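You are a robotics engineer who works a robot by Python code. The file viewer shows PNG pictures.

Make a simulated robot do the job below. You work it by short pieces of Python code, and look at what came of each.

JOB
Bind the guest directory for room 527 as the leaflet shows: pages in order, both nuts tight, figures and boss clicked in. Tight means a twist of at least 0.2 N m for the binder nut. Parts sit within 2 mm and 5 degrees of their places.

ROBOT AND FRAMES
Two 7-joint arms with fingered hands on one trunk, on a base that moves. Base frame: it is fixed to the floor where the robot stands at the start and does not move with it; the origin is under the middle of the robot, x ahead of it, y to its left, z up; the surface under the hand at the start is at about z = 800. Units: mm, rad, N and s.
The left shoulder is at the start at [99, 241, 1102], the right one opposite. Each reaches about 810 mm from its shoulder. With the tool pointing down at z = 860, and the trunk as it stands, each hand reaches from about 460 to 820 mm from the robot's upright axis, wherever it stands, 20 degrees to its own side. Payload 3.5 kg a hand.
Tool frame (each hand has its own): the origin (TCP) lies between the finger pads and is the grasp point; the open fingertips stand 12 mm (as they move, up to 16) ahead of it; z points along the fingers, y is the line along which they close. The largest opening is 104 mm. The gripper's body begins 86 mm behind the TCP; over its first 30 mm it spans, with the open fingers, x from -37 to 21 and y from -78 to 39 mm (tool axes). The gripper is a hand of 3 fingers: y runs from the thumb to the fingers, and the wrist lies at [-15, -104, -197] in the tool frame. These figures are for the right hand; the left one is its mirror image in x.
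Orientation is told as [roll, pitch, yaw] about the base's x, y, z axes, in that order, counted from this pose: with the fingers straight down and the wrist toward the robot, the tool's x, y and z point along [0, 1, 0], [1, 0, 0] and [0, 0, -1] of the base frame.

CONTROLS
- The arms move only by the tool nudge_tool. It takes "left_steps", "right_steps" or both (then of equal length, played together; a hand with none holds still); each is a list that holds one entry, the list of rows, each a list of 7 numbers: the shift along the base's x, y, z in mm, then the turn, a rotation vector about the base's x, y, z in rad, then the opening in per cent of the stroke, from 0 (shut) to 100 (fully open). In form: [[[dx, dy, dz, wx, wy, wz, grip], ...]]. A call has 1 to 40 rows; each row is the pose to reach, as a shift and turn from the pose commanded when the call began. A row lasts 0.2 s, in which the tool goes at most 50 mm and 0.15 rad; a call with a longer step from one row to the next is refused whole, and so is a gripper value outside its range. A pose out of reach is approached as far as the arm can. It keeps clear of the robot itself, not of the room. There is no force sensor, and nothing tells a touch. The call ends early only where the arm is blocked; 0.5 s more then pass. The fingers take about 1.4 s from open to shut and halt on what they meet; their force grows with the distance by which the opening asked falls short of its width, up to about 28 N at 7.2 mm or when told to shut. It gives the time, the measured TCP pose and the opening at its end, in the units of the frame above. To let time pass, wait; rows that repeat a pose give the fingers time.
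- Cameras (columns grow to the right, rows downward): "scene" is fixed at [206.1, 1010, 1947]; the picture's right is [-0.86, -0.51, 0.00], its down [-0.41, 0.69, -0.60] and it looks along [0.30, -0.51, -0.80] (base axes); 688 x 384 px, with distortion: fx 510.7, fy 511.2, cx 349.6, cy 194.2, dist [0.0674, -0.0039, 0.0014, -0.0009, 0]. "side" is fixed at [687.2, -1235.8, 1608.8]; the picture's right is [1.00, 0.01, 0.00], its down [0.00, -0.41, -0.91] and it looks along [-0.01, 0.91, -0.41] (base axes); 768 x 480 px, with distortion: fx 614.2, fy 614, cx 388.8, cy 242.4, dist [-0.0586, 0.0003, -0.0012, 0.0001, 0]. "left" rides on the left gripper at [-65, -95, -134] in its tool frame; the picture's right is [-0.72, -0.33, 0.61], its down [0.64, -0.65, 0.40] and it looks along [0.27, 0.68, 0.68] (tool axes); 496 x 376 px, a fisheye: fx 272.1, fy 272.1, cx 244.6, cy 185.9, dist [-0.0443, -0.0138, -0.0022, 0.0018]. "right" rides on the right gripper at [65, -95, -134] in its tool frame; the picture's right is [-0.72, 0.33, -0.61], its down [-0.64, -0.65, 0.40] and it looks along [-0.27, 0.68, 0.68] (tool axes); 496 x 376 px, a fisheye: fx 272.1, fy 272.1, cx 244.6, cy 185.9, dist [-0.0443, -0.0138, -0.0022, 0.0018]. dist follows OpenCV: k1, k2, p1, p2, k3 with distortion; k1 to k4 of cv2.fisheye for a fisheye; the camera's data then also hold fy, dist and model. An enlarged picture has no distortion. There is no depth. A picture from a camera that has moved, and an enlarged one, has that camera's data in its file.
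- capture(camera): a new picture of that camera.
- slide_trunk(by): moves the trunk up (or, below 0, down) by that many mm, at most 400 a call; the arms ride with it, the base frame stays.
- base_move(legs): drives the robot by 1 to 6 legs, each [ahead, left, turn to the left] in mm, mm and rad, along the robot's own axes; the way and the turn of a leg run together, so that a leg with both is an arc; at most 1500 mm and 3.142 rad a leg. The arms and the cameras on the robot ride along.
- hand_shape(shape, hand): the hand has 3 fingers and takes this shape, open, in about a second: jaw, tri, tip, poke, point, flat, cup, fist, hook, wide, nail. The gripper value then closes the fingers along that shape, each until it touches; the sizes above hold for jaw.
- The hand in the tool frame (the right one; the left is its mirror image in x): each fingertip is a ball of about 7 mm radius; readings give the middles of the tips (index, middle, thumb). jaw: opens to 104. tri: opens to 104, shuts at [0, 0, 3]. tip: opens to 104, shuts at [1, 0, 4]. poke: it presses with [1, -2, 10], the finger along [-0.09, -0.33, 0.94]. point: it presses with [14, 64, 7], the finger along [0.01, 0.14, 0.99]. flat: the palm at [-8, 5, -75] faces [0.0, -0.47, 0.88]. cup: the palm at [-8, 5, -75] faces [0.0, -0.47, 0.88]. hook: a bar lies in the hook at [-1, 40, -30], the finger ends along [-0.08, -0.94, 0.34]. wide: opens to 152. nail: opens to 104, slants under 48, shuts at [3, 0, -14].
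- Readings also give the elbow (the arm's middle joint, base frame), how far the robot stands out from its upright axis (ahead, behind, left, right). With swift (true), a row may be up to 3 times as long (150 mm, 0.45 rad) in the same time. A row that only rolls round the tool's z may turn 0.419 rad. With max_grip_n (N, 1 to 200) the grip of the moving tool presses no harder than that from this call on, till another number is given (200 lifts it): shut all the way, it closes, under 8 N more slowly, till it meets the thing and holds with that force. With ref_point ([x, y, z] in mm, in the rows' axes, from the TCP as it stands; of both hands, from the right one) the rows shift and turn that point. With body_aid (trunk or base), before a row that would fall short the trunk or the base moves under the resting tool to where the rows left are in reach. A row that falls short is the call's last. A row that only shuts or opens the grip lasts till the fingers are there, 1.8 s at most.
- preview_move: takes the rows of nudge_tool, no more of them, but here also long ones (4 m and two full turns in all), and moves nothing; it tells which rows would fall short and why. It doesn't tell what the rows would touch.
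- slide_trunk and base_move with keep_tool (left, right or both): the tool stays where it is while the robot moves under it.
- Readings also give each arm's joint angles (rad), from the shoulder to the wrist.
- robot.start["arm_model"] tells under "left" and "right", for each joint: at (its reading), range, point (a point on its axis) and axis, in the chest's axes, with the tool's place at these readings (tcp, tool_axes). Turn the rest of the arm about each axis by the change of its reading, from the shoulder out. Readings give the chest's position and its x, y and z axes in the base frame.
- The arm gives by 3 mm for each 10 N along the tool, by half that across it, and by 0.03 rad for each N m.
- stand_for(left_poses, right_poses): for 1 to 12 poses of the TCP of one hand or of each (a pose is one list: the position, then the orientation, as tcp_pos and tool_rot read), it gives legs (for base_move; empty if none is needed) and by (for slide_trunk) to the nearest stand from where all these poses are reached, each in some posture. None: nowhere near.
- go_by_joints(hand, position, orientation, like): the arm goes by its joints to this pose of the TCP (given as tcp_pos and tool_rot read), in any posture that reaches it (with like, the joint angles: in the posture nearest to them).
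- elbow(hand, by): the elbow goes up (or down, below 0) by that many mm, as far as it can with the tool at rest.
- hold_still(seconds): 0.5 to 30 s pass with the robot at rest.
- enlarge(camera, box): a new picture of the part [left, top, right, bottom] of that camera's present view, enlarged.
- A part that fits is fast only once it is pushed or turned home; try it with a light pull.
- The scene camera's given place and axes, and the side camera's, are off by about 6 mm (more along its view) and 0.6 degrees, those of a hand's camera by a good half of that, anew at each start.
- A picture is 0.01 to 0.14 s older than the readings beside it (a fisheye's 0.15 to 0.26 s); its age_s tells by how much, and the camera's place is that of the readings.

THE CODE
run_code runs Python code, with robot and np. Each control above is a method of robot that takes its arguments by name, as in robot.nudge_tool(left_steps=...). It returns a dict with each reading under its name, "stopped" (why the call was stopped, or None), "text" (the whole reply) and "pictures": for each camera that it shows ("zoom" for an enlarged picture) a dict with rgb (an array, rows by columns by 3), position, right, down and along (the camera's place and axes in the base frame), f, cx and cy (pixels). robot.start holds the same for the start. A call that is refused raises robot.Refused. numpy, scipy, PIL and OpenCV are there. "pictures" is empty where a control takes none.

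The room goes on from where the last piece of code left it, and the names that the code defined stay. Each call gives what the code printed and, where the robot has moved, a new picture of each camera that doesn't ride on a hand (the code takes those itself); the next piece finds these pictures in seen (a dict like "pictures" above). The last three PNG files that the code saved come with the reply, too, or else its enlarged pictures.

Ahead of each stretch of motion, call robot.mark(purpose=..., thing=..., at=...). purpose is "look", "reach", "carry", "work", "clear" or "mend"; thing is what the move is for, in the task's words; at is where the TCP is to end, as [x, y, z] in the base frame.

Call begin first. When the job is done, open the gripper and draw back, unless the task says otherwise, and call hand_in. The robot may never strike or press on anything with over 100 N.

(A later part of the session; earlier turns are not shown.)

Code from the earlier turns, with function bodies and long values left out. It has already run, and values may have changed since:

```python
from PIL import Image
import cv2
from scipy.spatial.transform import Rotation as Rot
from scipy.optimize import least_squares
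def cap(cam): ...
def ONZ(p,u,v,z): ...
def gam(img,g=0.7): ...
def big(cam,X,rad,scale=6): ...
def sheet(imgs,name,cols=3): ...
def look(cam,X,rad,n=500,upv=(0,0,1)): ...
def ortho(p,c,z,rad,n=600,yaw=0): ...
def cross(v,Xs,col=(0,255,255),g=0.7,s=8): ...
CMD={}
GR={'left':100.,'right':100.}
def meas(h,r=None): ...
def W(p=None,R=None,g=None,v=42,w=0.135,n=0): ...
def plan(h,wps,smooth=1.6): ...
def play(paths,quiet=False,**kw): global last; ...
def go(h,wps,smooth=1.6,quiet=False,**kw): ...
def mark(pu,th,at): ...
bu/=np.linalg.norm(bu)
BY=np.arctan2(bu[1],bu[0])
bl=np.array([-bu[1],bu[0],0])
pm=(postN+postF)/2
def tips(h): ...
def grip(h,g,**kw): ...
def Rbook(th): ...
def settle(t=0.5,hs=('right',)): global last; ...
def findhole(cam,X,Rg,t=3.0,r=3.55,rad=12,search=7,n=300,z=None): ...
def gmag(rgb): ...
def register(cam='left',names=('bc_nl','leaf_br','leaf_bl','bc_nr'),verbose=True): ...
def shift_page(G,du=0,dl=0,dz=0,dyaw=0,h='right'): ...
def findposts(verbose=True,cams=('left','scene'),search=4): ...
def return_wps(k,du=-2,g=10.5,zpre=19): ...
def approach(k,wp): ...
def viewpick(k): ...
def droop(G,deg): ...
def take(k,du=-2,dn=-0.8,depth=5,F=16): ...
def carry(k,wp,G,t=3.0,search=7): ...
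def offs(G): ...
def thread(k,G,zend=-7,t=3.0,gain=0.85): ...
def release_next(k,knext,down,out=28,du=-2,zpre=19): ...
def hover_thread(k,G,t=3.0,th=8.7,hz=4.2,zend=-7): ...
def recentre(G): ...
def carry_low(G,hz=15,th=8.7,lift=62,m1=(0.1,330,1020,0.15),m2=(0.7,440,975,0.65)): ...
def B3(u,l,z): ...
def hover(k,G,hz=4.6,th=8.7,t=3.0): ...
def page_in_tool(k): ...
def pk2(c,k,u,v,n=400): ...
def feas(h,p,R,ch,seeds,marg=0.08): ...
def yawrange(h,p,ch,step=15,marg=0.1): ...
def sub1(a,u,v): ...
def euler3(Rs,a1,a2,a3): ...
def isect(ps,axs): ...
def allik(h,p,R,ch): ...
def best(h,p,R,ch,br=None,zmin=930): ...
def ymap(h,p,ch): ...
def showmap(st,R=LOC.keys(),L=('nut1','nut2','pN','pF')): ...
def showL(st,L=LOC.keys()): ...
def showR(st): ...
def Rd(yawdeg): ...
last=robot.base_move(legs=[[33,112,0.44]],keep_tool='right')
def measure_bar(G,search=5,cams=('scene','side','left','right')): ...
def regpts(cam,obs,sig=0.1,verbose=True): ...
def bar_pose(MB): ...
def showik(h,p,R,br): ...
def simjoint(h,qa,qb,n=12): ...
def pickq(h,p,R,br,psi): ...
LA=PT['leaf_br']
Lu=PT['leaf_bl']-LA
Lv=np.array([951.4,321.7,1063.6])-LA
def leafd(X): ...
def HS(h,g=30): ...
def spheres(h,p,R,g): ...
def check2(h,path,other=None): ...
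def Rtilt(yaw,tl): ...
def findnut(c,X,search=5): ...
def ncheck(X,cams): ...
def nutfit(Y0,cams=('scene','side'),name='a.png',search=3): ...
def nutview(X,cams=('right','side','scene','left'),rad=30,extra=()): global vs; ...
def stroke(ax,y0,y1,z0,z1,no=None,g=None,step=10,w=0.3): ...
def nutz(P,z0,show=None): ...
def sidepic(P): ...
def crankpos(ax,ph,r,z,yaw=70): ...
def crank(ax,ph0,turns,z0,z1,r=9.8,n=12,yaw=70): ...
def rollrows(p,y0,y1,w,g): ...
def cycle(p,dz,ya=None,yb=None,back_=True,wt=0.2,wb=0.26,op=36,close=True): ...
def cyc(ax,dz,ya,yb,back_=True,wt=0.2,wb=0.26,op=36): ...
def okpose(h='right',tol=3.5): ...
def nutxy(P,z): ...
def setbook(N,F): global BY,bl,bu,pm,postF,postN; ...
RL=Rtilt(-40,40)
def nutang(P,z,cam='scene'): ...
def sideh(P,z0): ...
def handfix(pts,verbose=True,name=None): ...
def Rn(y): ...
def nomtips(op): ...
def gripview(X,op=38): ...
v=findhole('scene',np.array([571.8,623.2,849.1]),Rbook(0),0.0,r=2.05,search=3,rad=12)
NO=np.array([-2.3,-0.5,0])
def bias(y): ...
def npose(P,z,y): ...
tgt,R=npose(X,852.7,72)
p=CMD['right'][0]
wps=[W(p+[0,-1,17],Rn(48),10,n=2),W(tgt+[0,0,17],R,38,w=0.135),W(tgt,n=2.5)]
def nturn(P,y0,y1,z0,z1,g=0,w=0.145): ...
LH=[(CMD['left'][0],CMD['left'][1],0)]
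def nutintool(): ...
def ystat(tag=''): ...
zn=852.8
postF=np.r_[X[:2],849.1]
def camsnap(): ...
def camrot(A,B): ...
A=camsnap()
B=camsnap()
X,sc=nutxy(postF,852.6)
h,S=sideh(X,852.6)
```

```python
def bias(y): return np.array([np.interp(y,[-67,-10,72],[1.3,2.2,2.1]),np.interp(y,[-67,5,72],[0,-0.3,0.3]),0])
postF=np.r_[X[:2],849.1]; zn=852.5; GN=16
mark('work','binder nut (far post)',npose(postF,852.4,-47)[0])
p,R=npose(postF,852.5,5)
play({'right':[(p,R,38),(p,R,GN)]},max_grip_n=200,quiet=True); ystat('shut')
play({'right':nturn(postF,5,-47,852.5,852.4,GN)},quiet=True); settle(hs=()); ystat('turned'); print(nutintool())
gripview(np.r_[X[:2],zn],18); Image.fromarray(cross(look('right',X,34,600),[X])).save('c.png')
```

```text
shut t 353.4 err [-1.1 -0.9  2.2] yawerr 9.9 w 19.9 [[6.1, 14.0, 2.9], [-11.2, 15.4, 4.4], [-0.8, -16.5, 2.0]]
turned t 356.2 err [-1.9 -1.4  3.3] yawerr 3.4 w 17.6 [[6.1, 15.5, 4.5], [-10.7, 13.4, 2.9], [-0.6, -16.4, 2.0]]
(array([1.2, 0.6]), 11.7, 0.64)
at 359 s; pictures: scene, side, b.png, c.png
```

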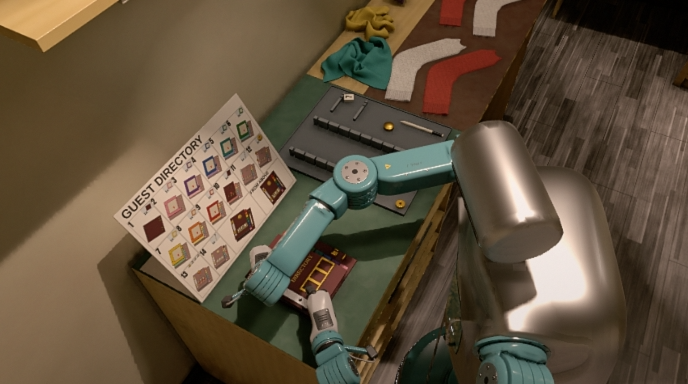

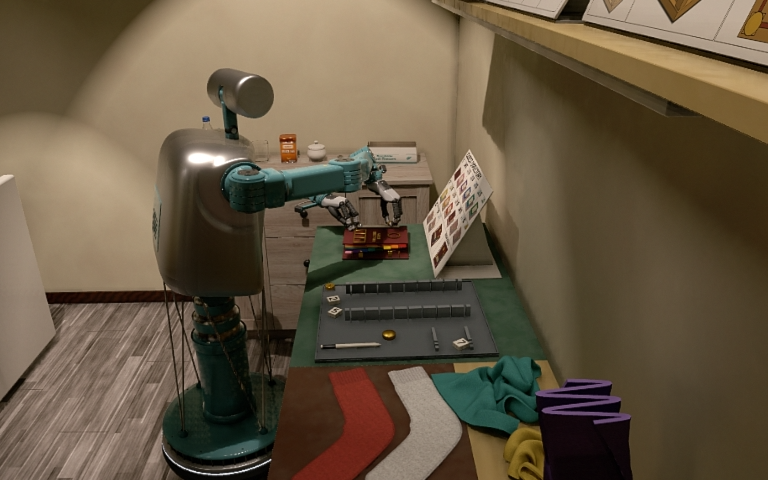

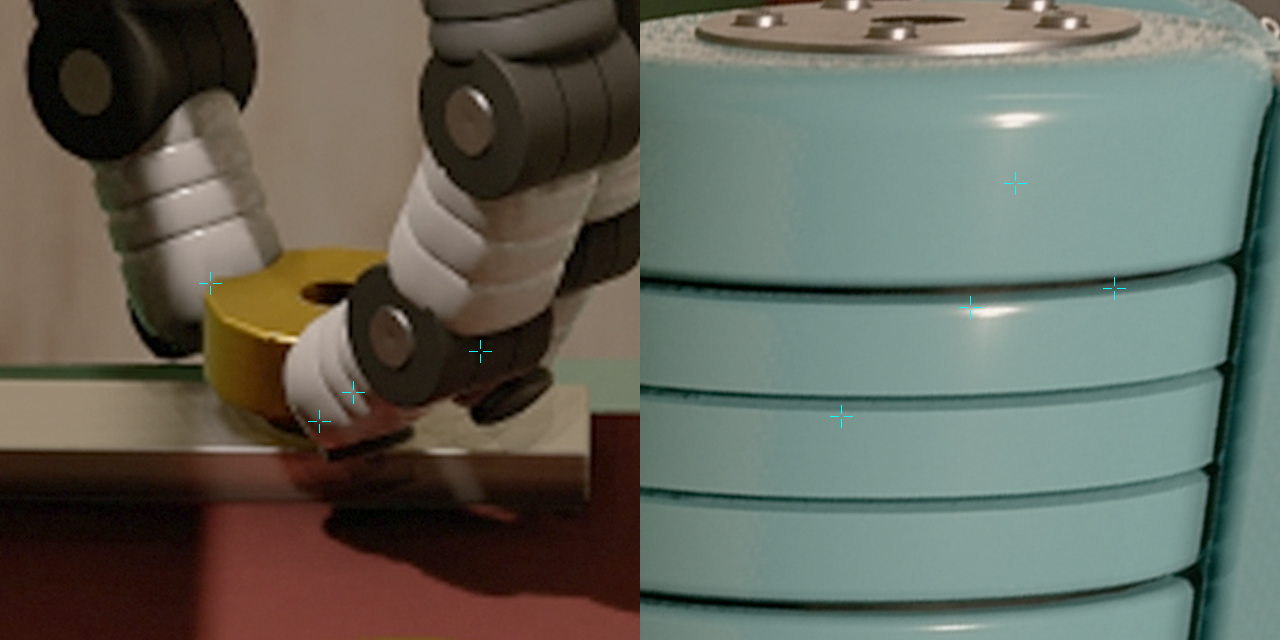

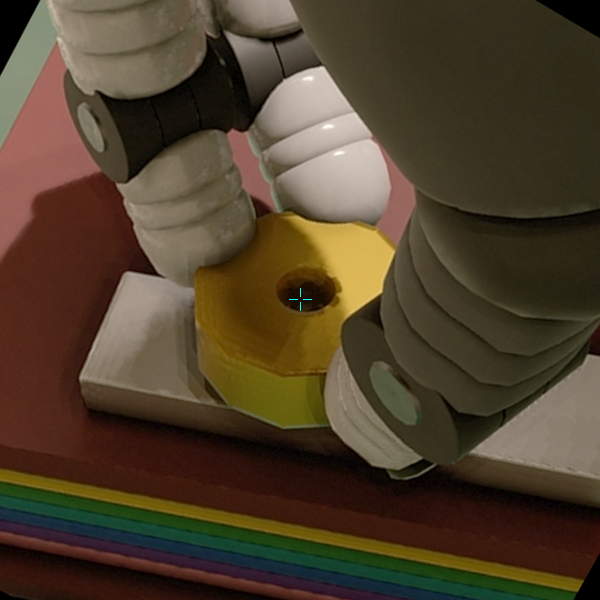

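```python
def bias(y): return np.array([np.interp(y,[-67,-47,-10,72],[0.6,0.8,2.0,2.1]),np.interp(y,[-67,5,72],[0,-0.3,0.3]),0])
def nutstate(P,zn):
    X,sc=nutxy(P,zn); a,_=nutang(X,zn); h,S=sideh(X,zn); print('   nut t %.1f'%last['time'],X[:2].round(1),'score %.2f'%sc,'facet',a,'h %.2f'%(h+0.25)); return X,sc,a,h+0.25,S
def swingback(P,z,yb,ya,op=36):
    p,R=CMD['right']; play({'right':[(p,R,op)]+nturn(P,yb,ya,z,z,op)},quiet=True)
def dostroke(P,z,ya,yb,g,dz=0.3):
    p,R=npose(P,z,ya); play({'right':[(p,R,(GR['right']+g)/2),(p,R,g),(p,R,g)]+nturn(P,ya,yb,z,z-dz,g)},quiet=True); ystat('stroke')
mark('work','binder nut (far post)',npose(postF,852.4,68)[0])
swingback(postF,852.4,-47,68)
X,sc,a0,h0,S=nutstate(postF,852.35); SP=[S]
for k in range(3):
    if sc<0.55 or not okpose(tol=4.5) or np.linalg.norm(X[:2]-postF[:2])>3: break
    postF=np.r_[X[:2],849.1]
    mark('work','binder nut (far post)',npose(postF,852.3,-40)[0])
    dostroke(postF,852.4,68,-40,GN,0.1)
    if not 15<last['right_grip_width']<23: break
    swingback(postF,852.3,-40,68)
    X,sc,a,h,S=nutstate(postF,h0-0.28); SP.append(S); d=(a0-a)%30; print('   advance',round(d,1),'down %.2f'%(h0-h))
    done=abs(d-16)>5 or h0-h<0.12; a0,h0=a,h
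    if done: break
sheet([cross(S,[np.r_[postF[:2],852.7],np.r_[postF[:2],839]]) for S in (SP[0],SP[-1])],'c.png',2)
gripview(X,36)
```

```text
nut t 363.0 [672.5 624.5] score 0.75 facet 17.9 h 852.28
stroke t 369.2 err [-0.3 -2.1  2. ] yawerr 5.2 w 17.4 [[6.1, 17.4, 4.1], [-11.5, 14.8, 4.3], [-1.3, -19.3, 3.1]]
   nut t 373.1 [672.7 624.9] score 0.76 facet 10.4 h 852.20
   advance 7.5 down 0.08
at 376 s; pictures: scene, side, c.png, b.png
```

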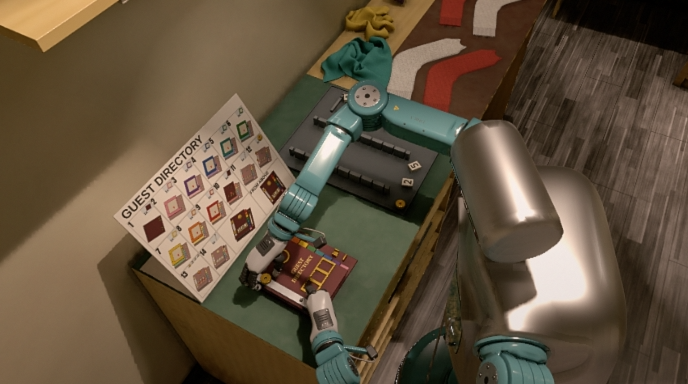

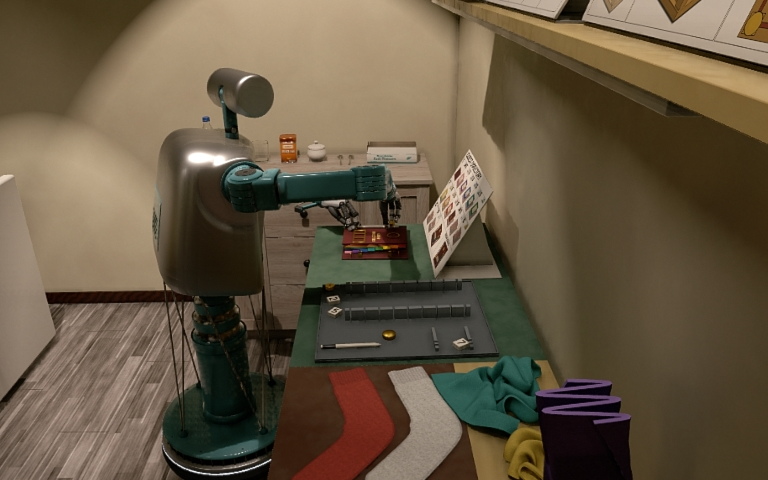

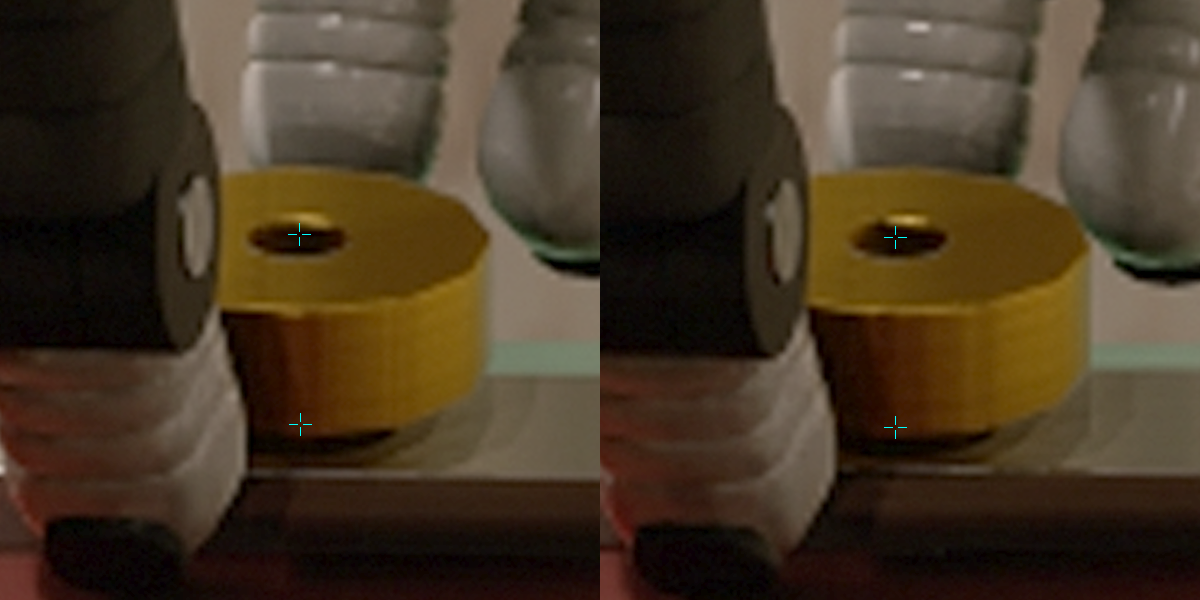

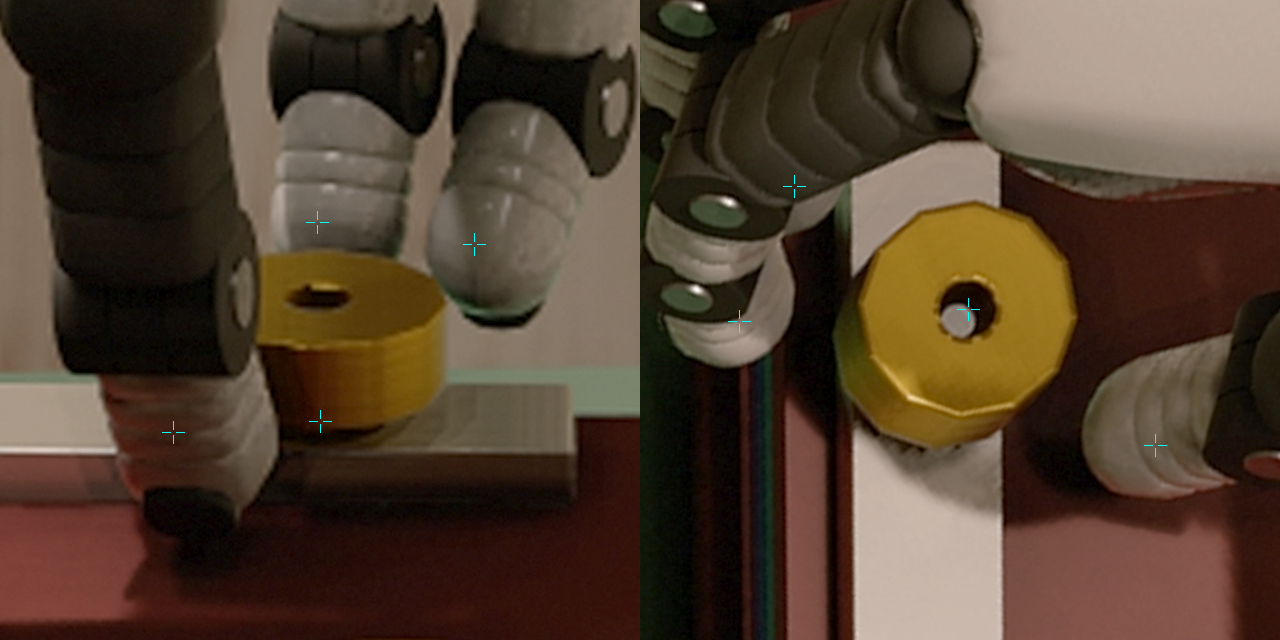

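```python
postF=np.r_[X[:2],849.1]; zn=852.25
mark('work','binder nut (far post), tighten',npose(postF,852.3,44)[0])
p,R=npose(postF,852.3,68)
play({'right':[(p,R,36),(p,R,9)]},quiet=True); ystat('shut')
play({'right':nturn(postF,68,44,852.3,852.3,9,w=0.07)},quiet=True); settle(hs=()); ystat('turned')
A=camsnap(); c1=cross(look('right',X,34,600),[X]); gripview(np.r_[X[:2],zn],12); Image.fromarray(c1).save('c.png'); print(nutstate(postF,zn)[:4])
```

```text
shut t 376.9 err [-0.7 -0.6  3.9] yawerr 3.0 w 12.9 [[7.7, 11.7, 3.9], [-12.3, 12.4, 4.5], [0.5, -10.9, 1.6]]
turned t 379.4 err [1.3 0.6 8.6] yawerr 3.0 w 9.7 [[5.8, 12.8, 4.1], [-11.0, 11.1, 5.1], [-0.5, -12.2, 3.1]]
   nut t 379.4 [676.7 621.8] score 0.46 facet 3.3 h 854.36
(array([676.69, 621.8 , 852.25]), np.float64(0.45811718606220414), 3.3, 854.36)
at 383 s; pictures: scene, side, b.png, c.png
```

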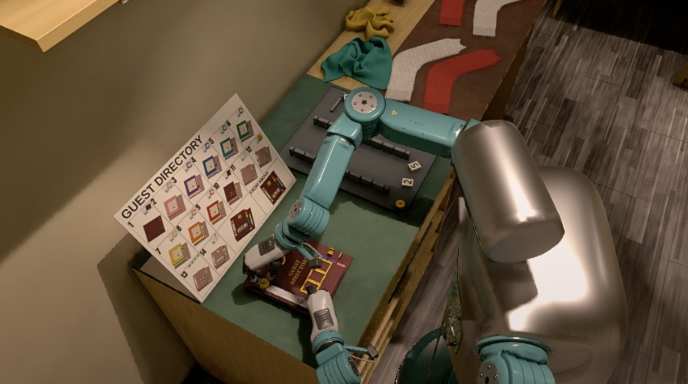

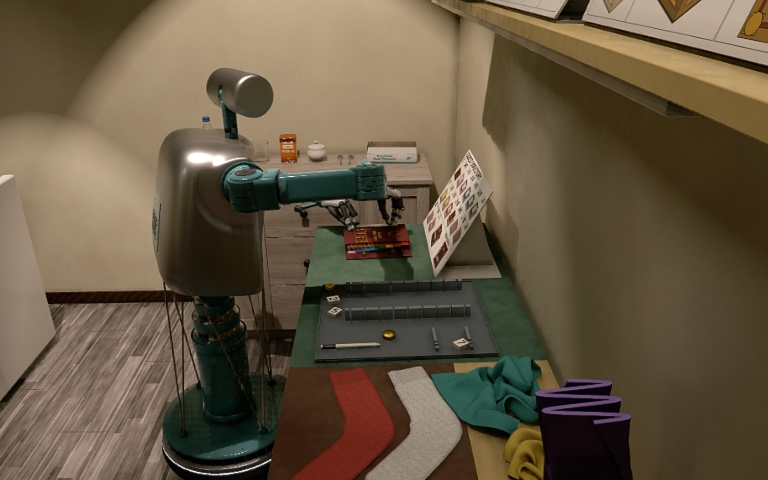

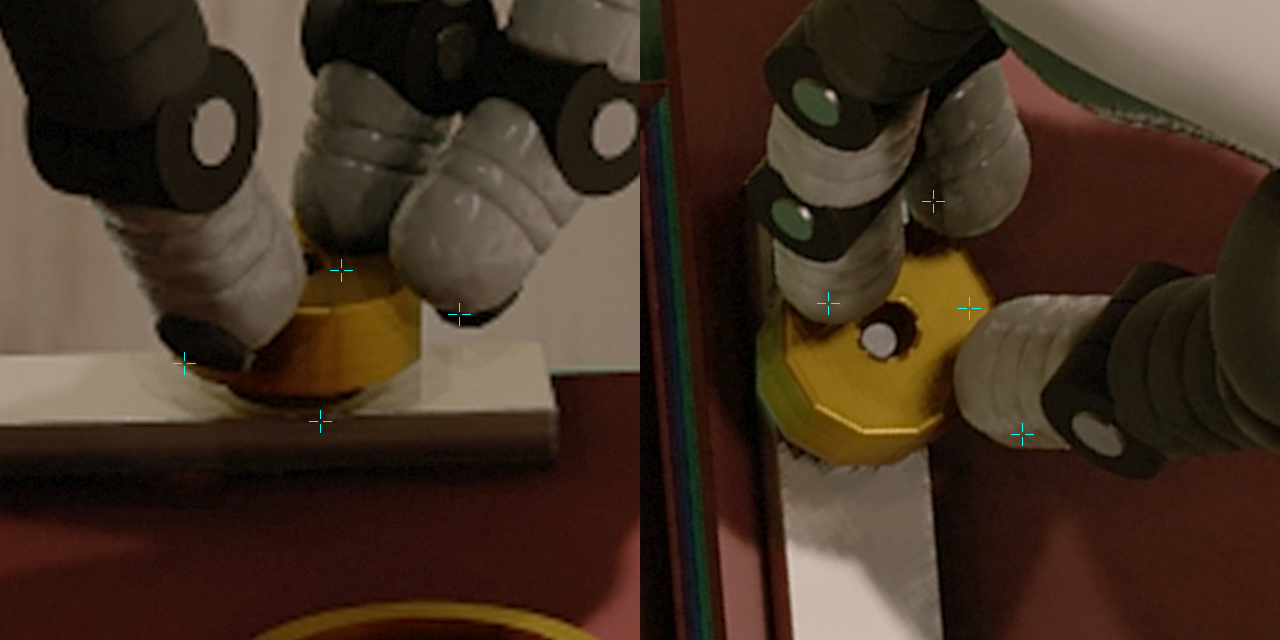

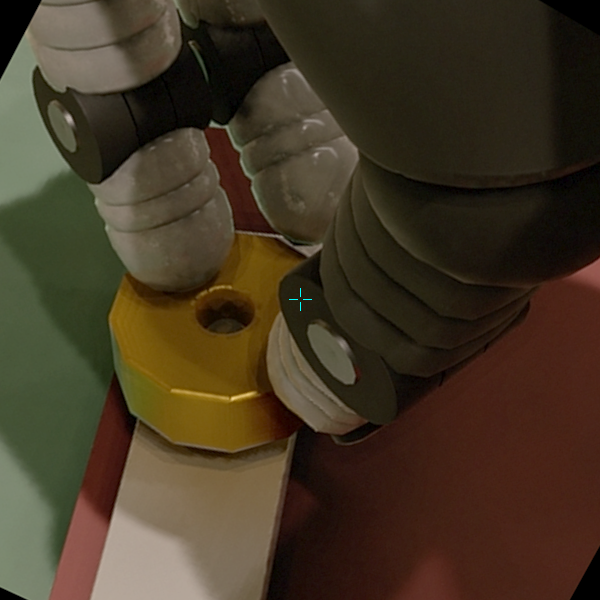

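```python
p=CMD['right'][0]; Xe=np.array([669,631,852.25])
tgt,R=npose(Xe,869,72)
mark('mend','binder nut (far post)',tgt)
go('right',[W(p+[0,0,15],n=2),W(tgt,R,38,n=3)],0.8,quiet=True); settle(hs=('right','left'))
v=findhole('scene',Xe,Rbook(0),0.0,r=3.3,search=8,rad=22,n=450); Xe=ONZ(*v['ob'],852.25)
X,sc,a,h,S=nutstate(Xe,852.25)
v=findhole('scene',np.r_[X[:2]-[100,6],849.1],Rbook(0),0.0,r=2.05,search=6,rad=12); print(v['score']); setbook(ONZ(*v['ob'],849.1),X)
print('facet in book',(a-np.degrees(BY))%30,'centre',B3(0,-72,800))
gripview(X,38)
c=np.array([620,560,833]); o=ortho(big('scene',c,170,4),c,834,140,900,0); Image.fromarray(gam(o['rgb'],0.7)).save('a.png')
```

```text
right t=385.1 tcp [664.9 631.  869.1] err [ 0.03 -0.89  0.1 ] rot err mrad [2.69 1.22 2.5 ] w 39.6 
   q [ 1.87  0.47 -1.83  1.64 -1.85  0.68 -2.63] elbow [618.9, 242.8, 1121.0] tips [[6.3, 27.6, 4.1], [-10.3, 26.8, 3.7], [-1.3, -28.1, 3.5]] stopped None
left t=385.1 tcp [543.1 600.9 843.2] err [-1.06  0.72  3.56] rot err mrad [-2.71 -7.99  3.71] w 0.1 
   q [ 0.59  0.66 -0.77  2.09  1.14 -0.5  -0.38] elbow [143.1, 859.8, 879.1] tips [[-6.8, -0.9, 3.6], [12.5, 2.2, 3.8], [1.4, 1.6, 1.3]] stopped None
   nut t 385.1 [667.8 638.4] score 0.76 facet 17.2 h 852.38
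0.8218655576138642
book [571.12 626.93 849.1 ] [667.77 638.39 849.1 ] dist 97.33 yaw 6.76
facet in book 10.437403394140128 centre [627.93 561.16 800.  ]
at 390 s; pictures: scene, side, b.png, a.png
```

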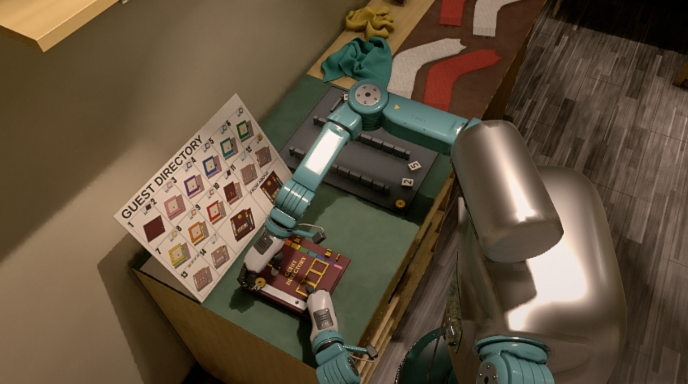

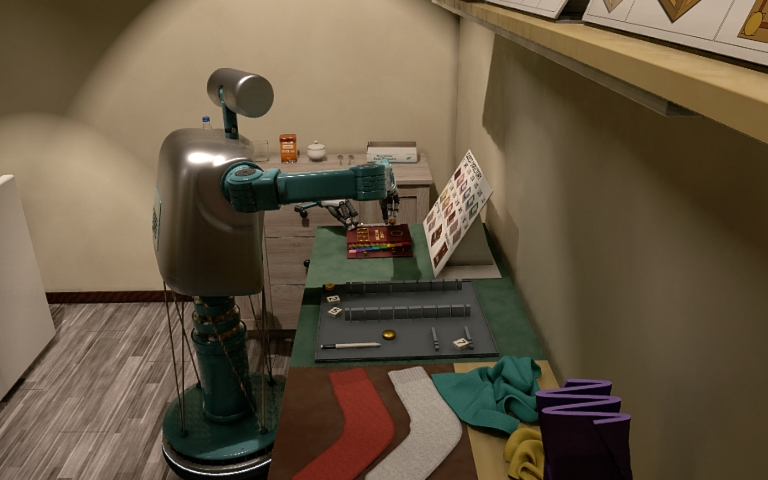

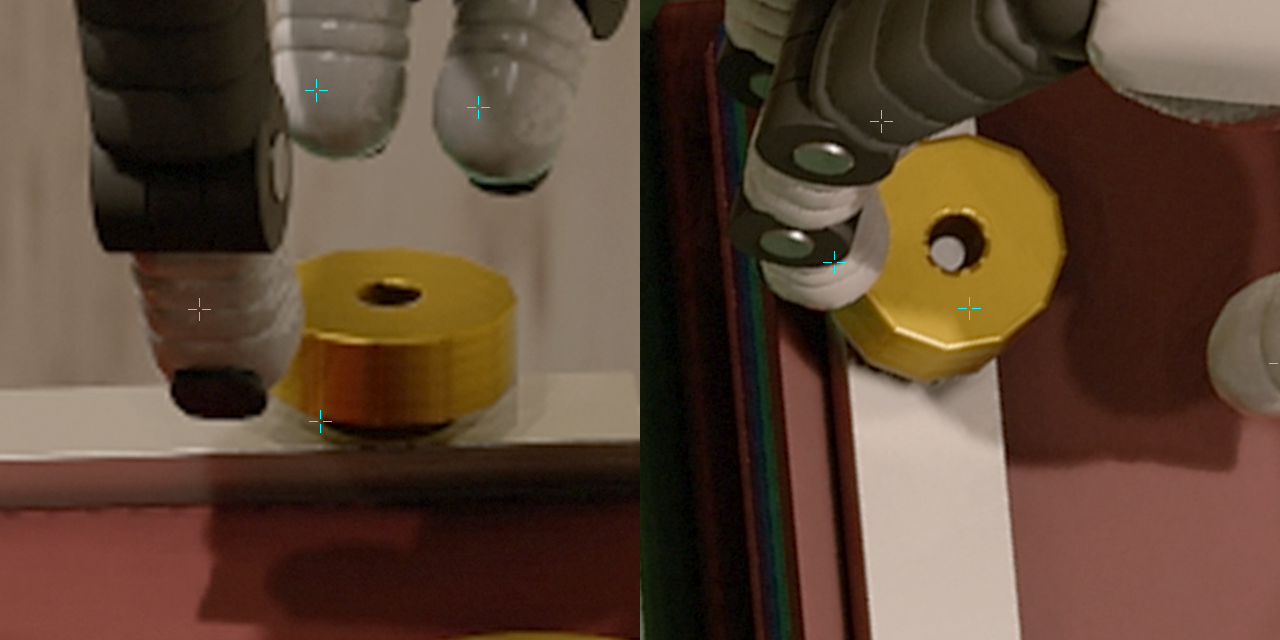

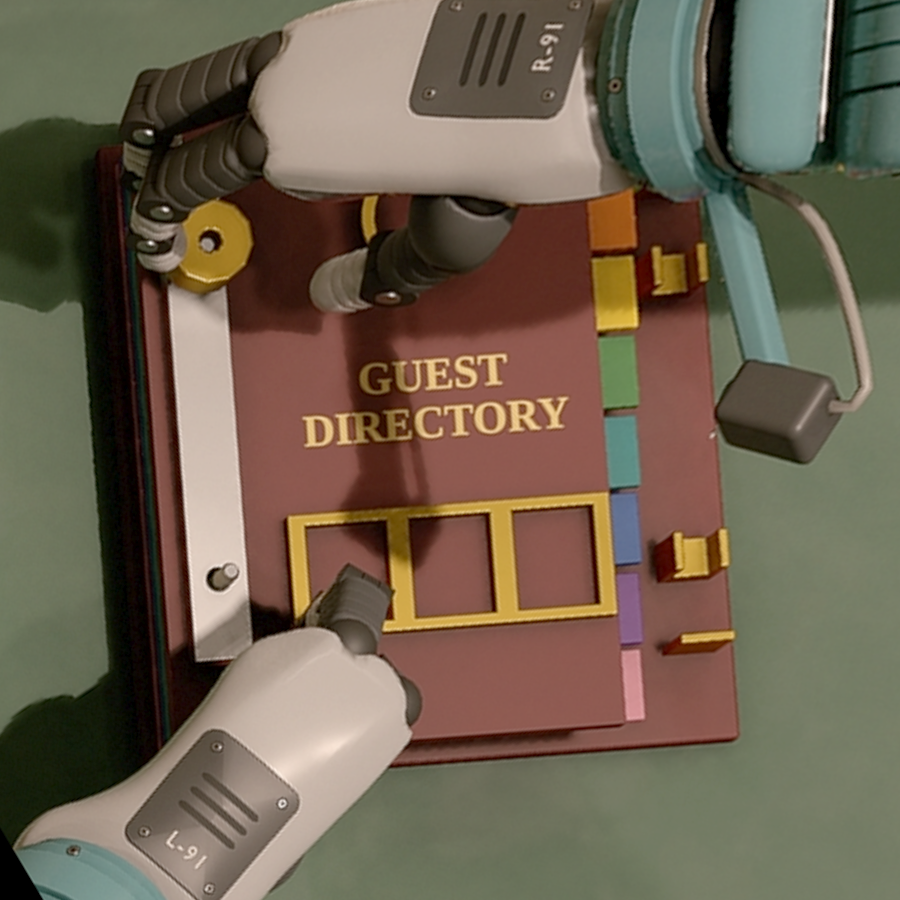

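```python
p=CMD['left'][0]
mark('mend','guest directory (left hand off)',p+[0,0,20])
go('left',[W(p+[0,0,12],n=1),W(p+[0,0,20],g=14,n=1)],0.5,quiet=True); settle(hs=('left',))
def findbook(F0,N0,zn=852.25,s=9,nut2=None):
    v=findhole('scene',np.r_[F0[:2],zn],Rbook(0),0.0,r=3.3,search=s,rad=s+14,n=450); F=ONZ(*v['ob'],zn)
    w=findhole('scene',np.r_[N0[:2],nut2 or 849.1],Rbook(0),0.0,r=3.3 if nut2 else 2.05,search=s,rad=s+7,n=400); N=ONZ(*w['ob'],nut2 or 849.1)
    print('scores %.2f %.2f'%(v['score'],w['score'])); setbook(N,F); return v,w
c=np.array([620,560,833]); o=ortho(big('scene',c,170,4),c,834,140,900,0); Image.fromarray(gam(o['rgb'],0.7)).save('a.png')
v,w=findbook([677,640],[577,634]); sheet([v['show'],cv2.resize(w['show'],(450,450))],'b.png',2)
```

```text
left t=391.6 tcp [542.2 600.7 858.5] err [-1.96  0.52 -1.14] rot err mrad [0.19 2.62 0.85] w 13.6 
   q [ 0.61  0.66 -0.75  2.13  1.1  -0.56 -0.31] elbow [149.2, 862.3, 878.3] tips [[-5.8, 14.3, 4.5], [11.1, 13.8, 4.4], [-0.4, -15.6, 2.4]] stopped None
scores 0.82 0.81
book [578.01 634.3  849.1 ] [678.11 641.28 849.1 ] dist 100.34 yaw 3.98
at 392 s; pictures: scene, side, a.png, b.png
```

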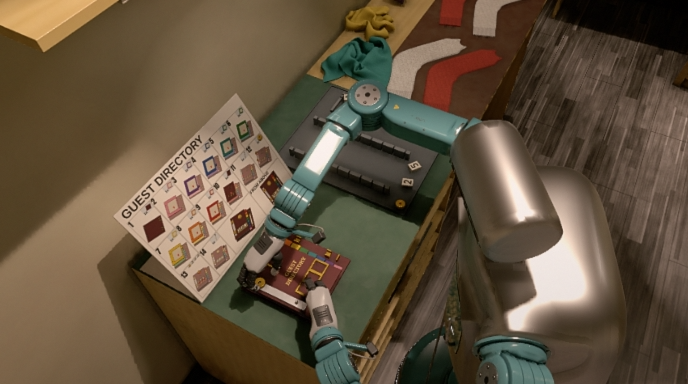

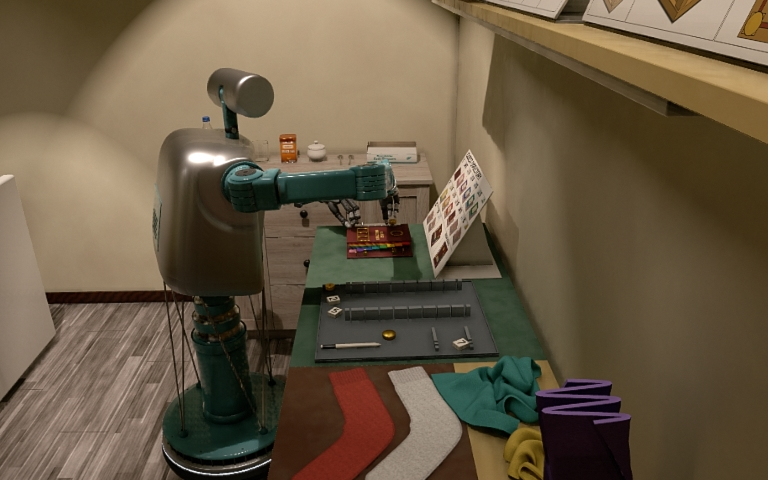

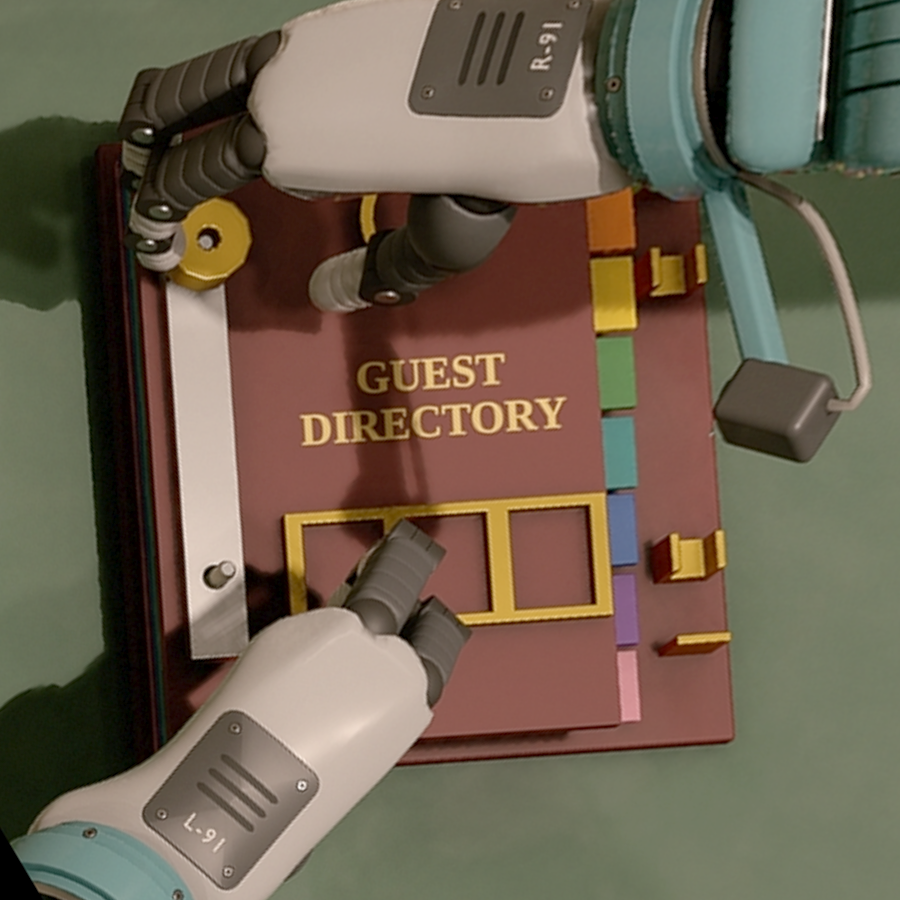

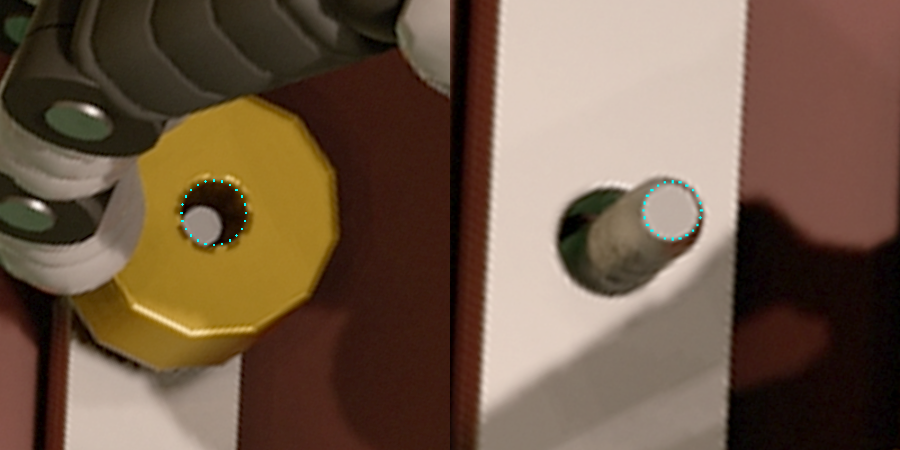

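```python
X,sc,a,h,S=nutstate(postF,852.25); print('facet in book %.1f'%((a-np.degrees(BY))%30))
F0=postF.copy(); p,R=npose(F0,852.3,72)
wps=[W(p+[0,0,16],R,38,n=1.5),W(p,n=2.5)]
mark('mend','guest directory (slide back)',p)
go('right',wps,1.0,quiet=True); grip('right',GN,quiet=True); settle(hs=()); ystat('shut')
gripview(np.r_[F0[:2],852.25],18)
F1=np.array([679,583.]); th=np.radians(-23); Rz2=np.array([[np.cos(th),-np.sin(th)],[np.sin(th),np.cos(th)]]); Pv=np.linalg.solve(np.eye(2)-Rz2,F1-Rz2@F0[:2]); print(Pv)
wd=[]
for f in np.linspace(1/6,1,6):
    t=th*f; Rr=np.array([[np.cos(t),-np.sin(t)],[np.sin(t),np.cos(t)]]); wd.append(W(*npose(Pv+Rr@(F0[:2]-Pv),852.3,72-23*f),n=1.6))
check2('right',plan('right',wd,1.5),[(CMD['left'][0],CMD['left'][1],14)])
print(tips('left'))
```

```text
nut t 391.6 [678.  641.3] score 0.77 facet 11.1 h 852.45
facet in book 7.1
shut t 395.2 err [ 0.3 -1.6 -0.6] yawerr 3.6 w 20.8 [[6.3, 14.6, 2.3], [-11.2, 14.0, 2.6], [0.4, -17.9, 1.6]]
[535.33 609.96]
leaflet    95   94   93   91   91   90   89   89   89   89   90   90
zmin      841  841  841  841  841  841  841  841  841  841  841  841
other      58   57   57   57   56   56   55   55   55   54   54   54
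ikerr       0    0    0    0    0    0    0    0    0    0    0    0
marg       37   44   51   59   65   72   73   69   66   63   61   60
q end [ 1.81  0.57 -1.79  1.84 -2.27  0.96 -2.01] elbow [ 619.  212. 1101.]
[[549.13 587.37 864.02]
 [559.61 600.64 863.75]
 [533.92 607.06 846.46]]
at 395 s; pictures: scene, side, b.png
```

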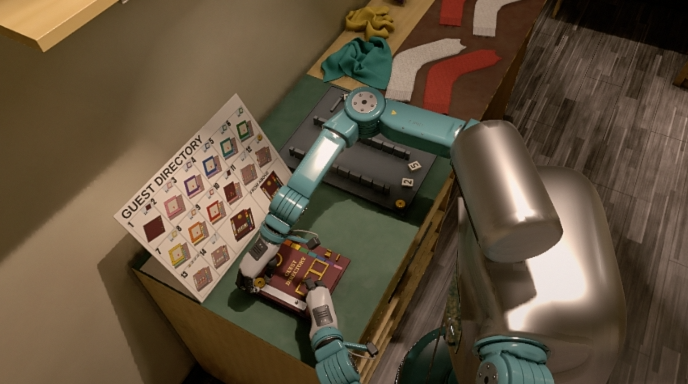

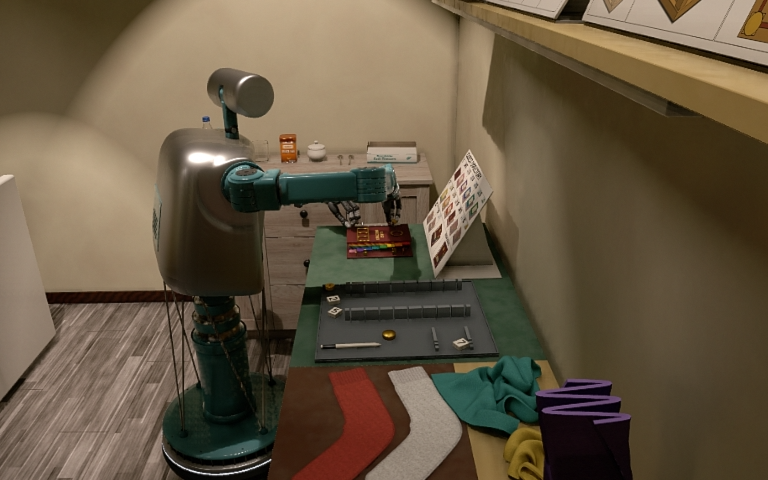

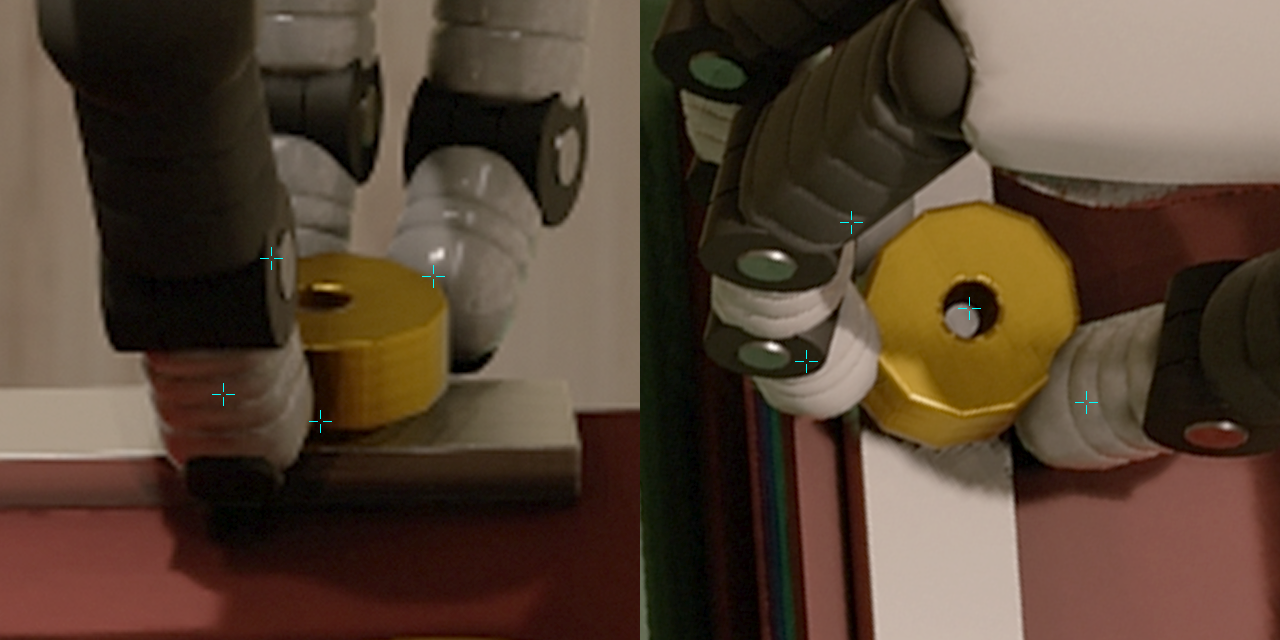

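```python
mark('mend','guest directory (slide back)',wd[-1]['p'])
go('right',wd,1.5,quiet=True); settle(hs=()); ystat('slid')
v,w=findbook(F1,F1-100.3*np.array([np.cos(-0.3),np.sin(-0.3)]),s=12)
X=np.r_[postF[:2],852.25]; gripview(X,18)
c=np.array([610,540,833]); o=ortho(big('scene',c,170,4),c,834,140,900,0); Image.fromarray(gam(o['rgb'],0.7)).save('a.png')
```

```text
slid t 398.7 err [ 2.4  0.1 -0.1] yawerr 7.8 w 20.0 [[6.1, 16.0, 3.0], [-10.8, 17.4, 4.2], [0.4, -15.7, 1.9]]
scores 0.82 0.64
book [578.3  600.36 849.1 ] [682.67 585.76 849.1 ] dist 105.38 yaw -7.97
at 399 s; pictures: scene, side, b.png, a.png
```

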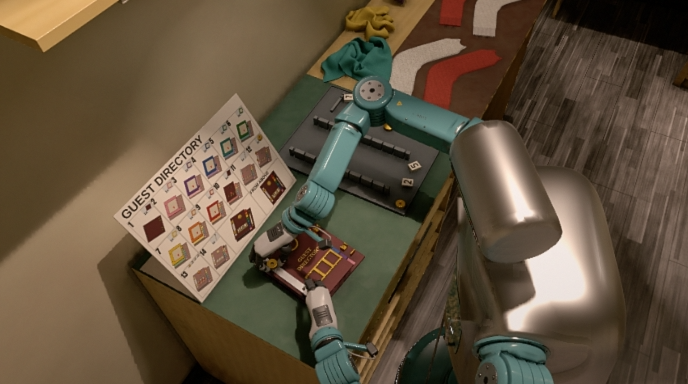

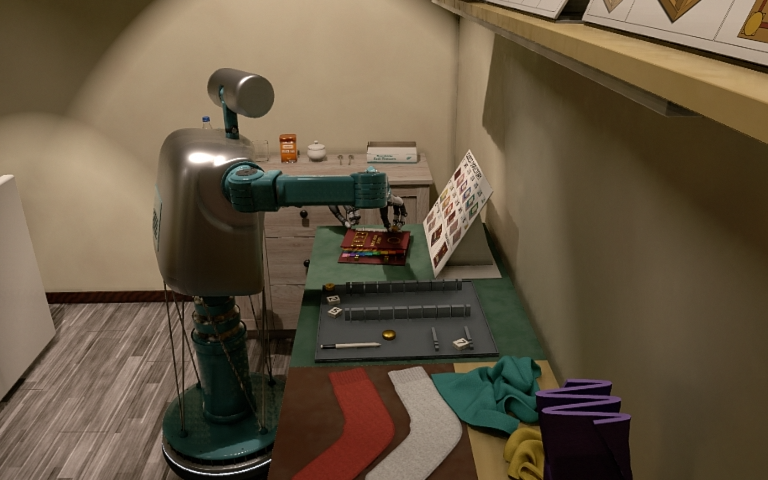

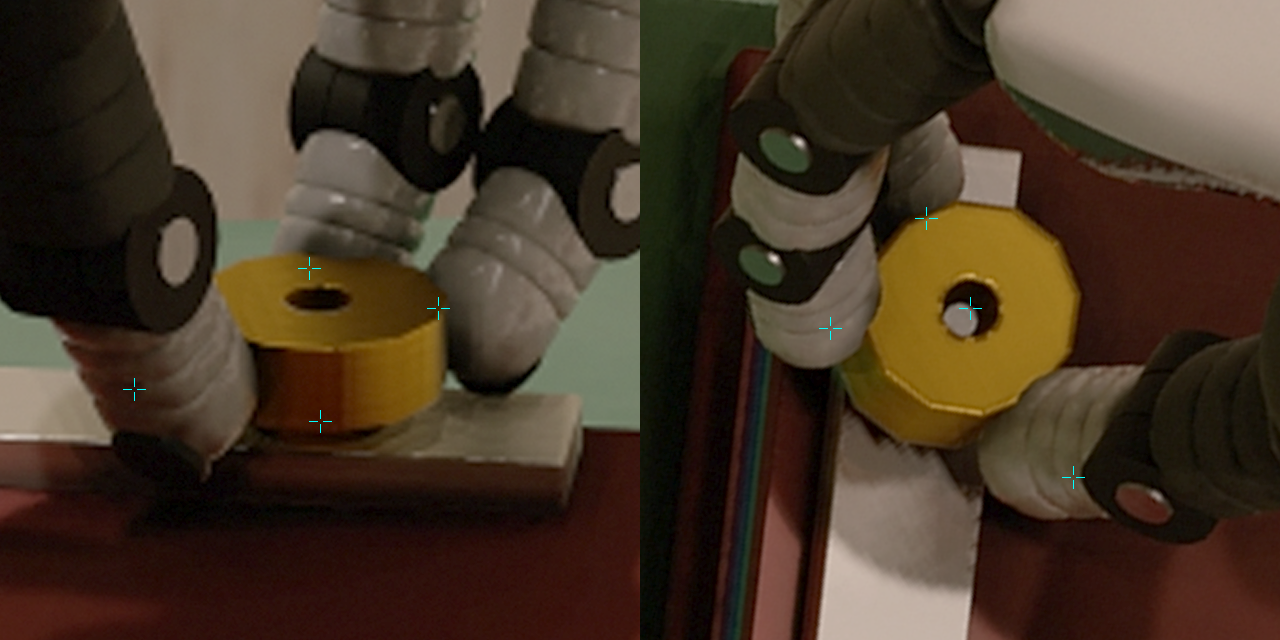

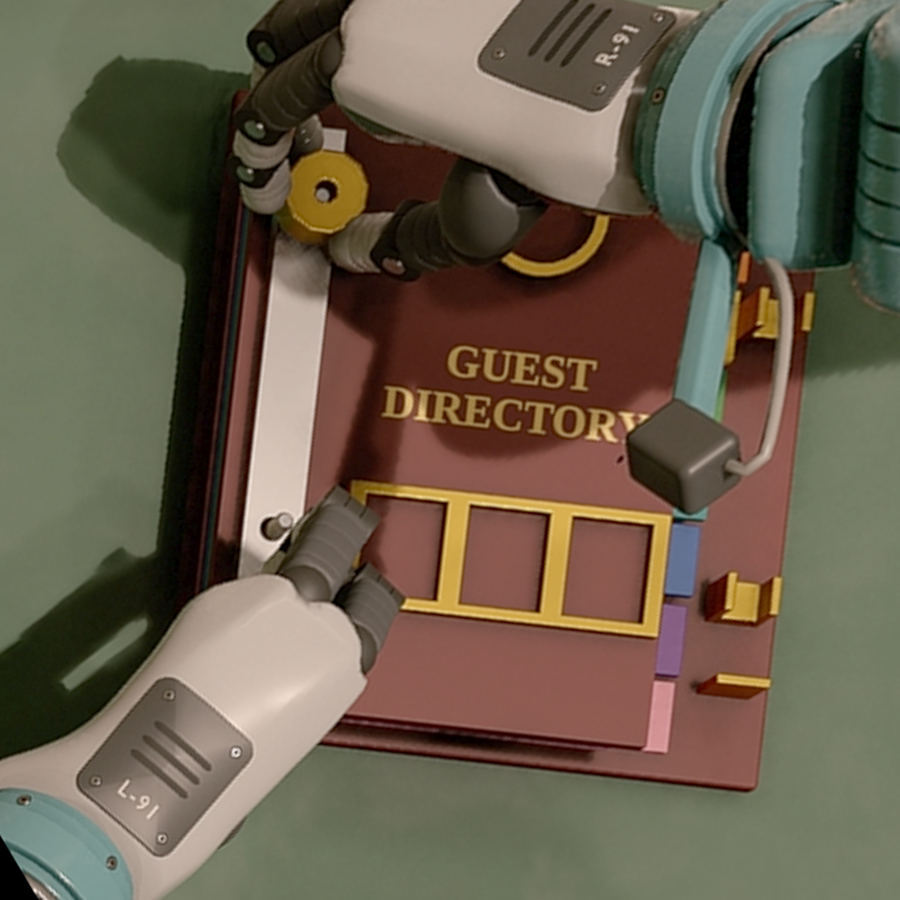

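```python
w=findhole('scene',np.array([583,597,849.1]),Rbook(0),0.0,r=2.05,search=3,rad=10,n=400); print(w['score']); setbook(ONZ(*w['ob'],849.1),postF)
a,_=nutang(postF,852.25); print('facet in book %.1f'%((a-np.degrees(BY))%30))
T=tips('left'); want=B3(-88,-16,0); d=np.r_[(want-T[2])[:2],0]; p=CMD['left'][0]; tgt=p+d+[0,0,-7.5]; print(d,tgt)
check2('right',nturn(postF,49,-35,852.3,851,14),[(tgt,RL,14)])
mark('work','guest directory (steady it)',tgt)
go('left',[W(p+d+[0,0,1],n=2),W(tgt,n=2.5)],0.8,quiet=True); settle(hs=('left',)); print(tips('left'))
spot=B3(-88,-16,834); Xs=spot+[0,0,10]
vs={c:look(c,Xs,40,500) for c in ('right','side','scene','left')}
sheet([cross(vs[c],[spot]) for c in vs],'b.png',2)
print(nutxy(postF,852.25))
```

```text
0.7650614362342807
book [582.92 596.81 849.1 ] [682.67 585.76 849.1 ] dist 100.35 yaw -6.32
facet in book 28.0
[  9.25 -21.39   0.  ] [553.41 578.8  852.14]
leaflet    86   85   84   84   85   86   86   85   85   85   85
zmin      841  841  840  840  840  840  840  840  840  840  839
other      37   29   21   18   22   32   42   39   39   42   44
ikerr       0    0    0    0    0    0    0    0    0    0    0
marg       57   53   52   53   55   47   40   34   29   25   24
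q end [ 1.87  0.01 -1.9   1.3  -1.93  1.77 -0.82] elbow [ 581.  374. 1117.]
left t=400.9 tcp [552.3 578.7 852.7] err [-1.11 -0.1   0.56] rot err mrad [-2.27  2.06  2.56] w 14.2 
   q [ 0.61  0.58 -0.77  2.1   1.01 -0.58 -0.28] elbow [157.7, 845.2, 865.5] tips [[-5.8, 14.3, 4.5], [11.1, 13.8, 4.4], [-0.3, -13.5, 3.4]] stopped None
[[559.23 565.39 858.46]
 [569.71 578.65 858.16]
 [545.82 583.67 841.42]]
(array([681.46, 585.5 , 852.25]), np.float64(0.7575021902123114))
at 401 s; pictures: scene, side, b.png
```

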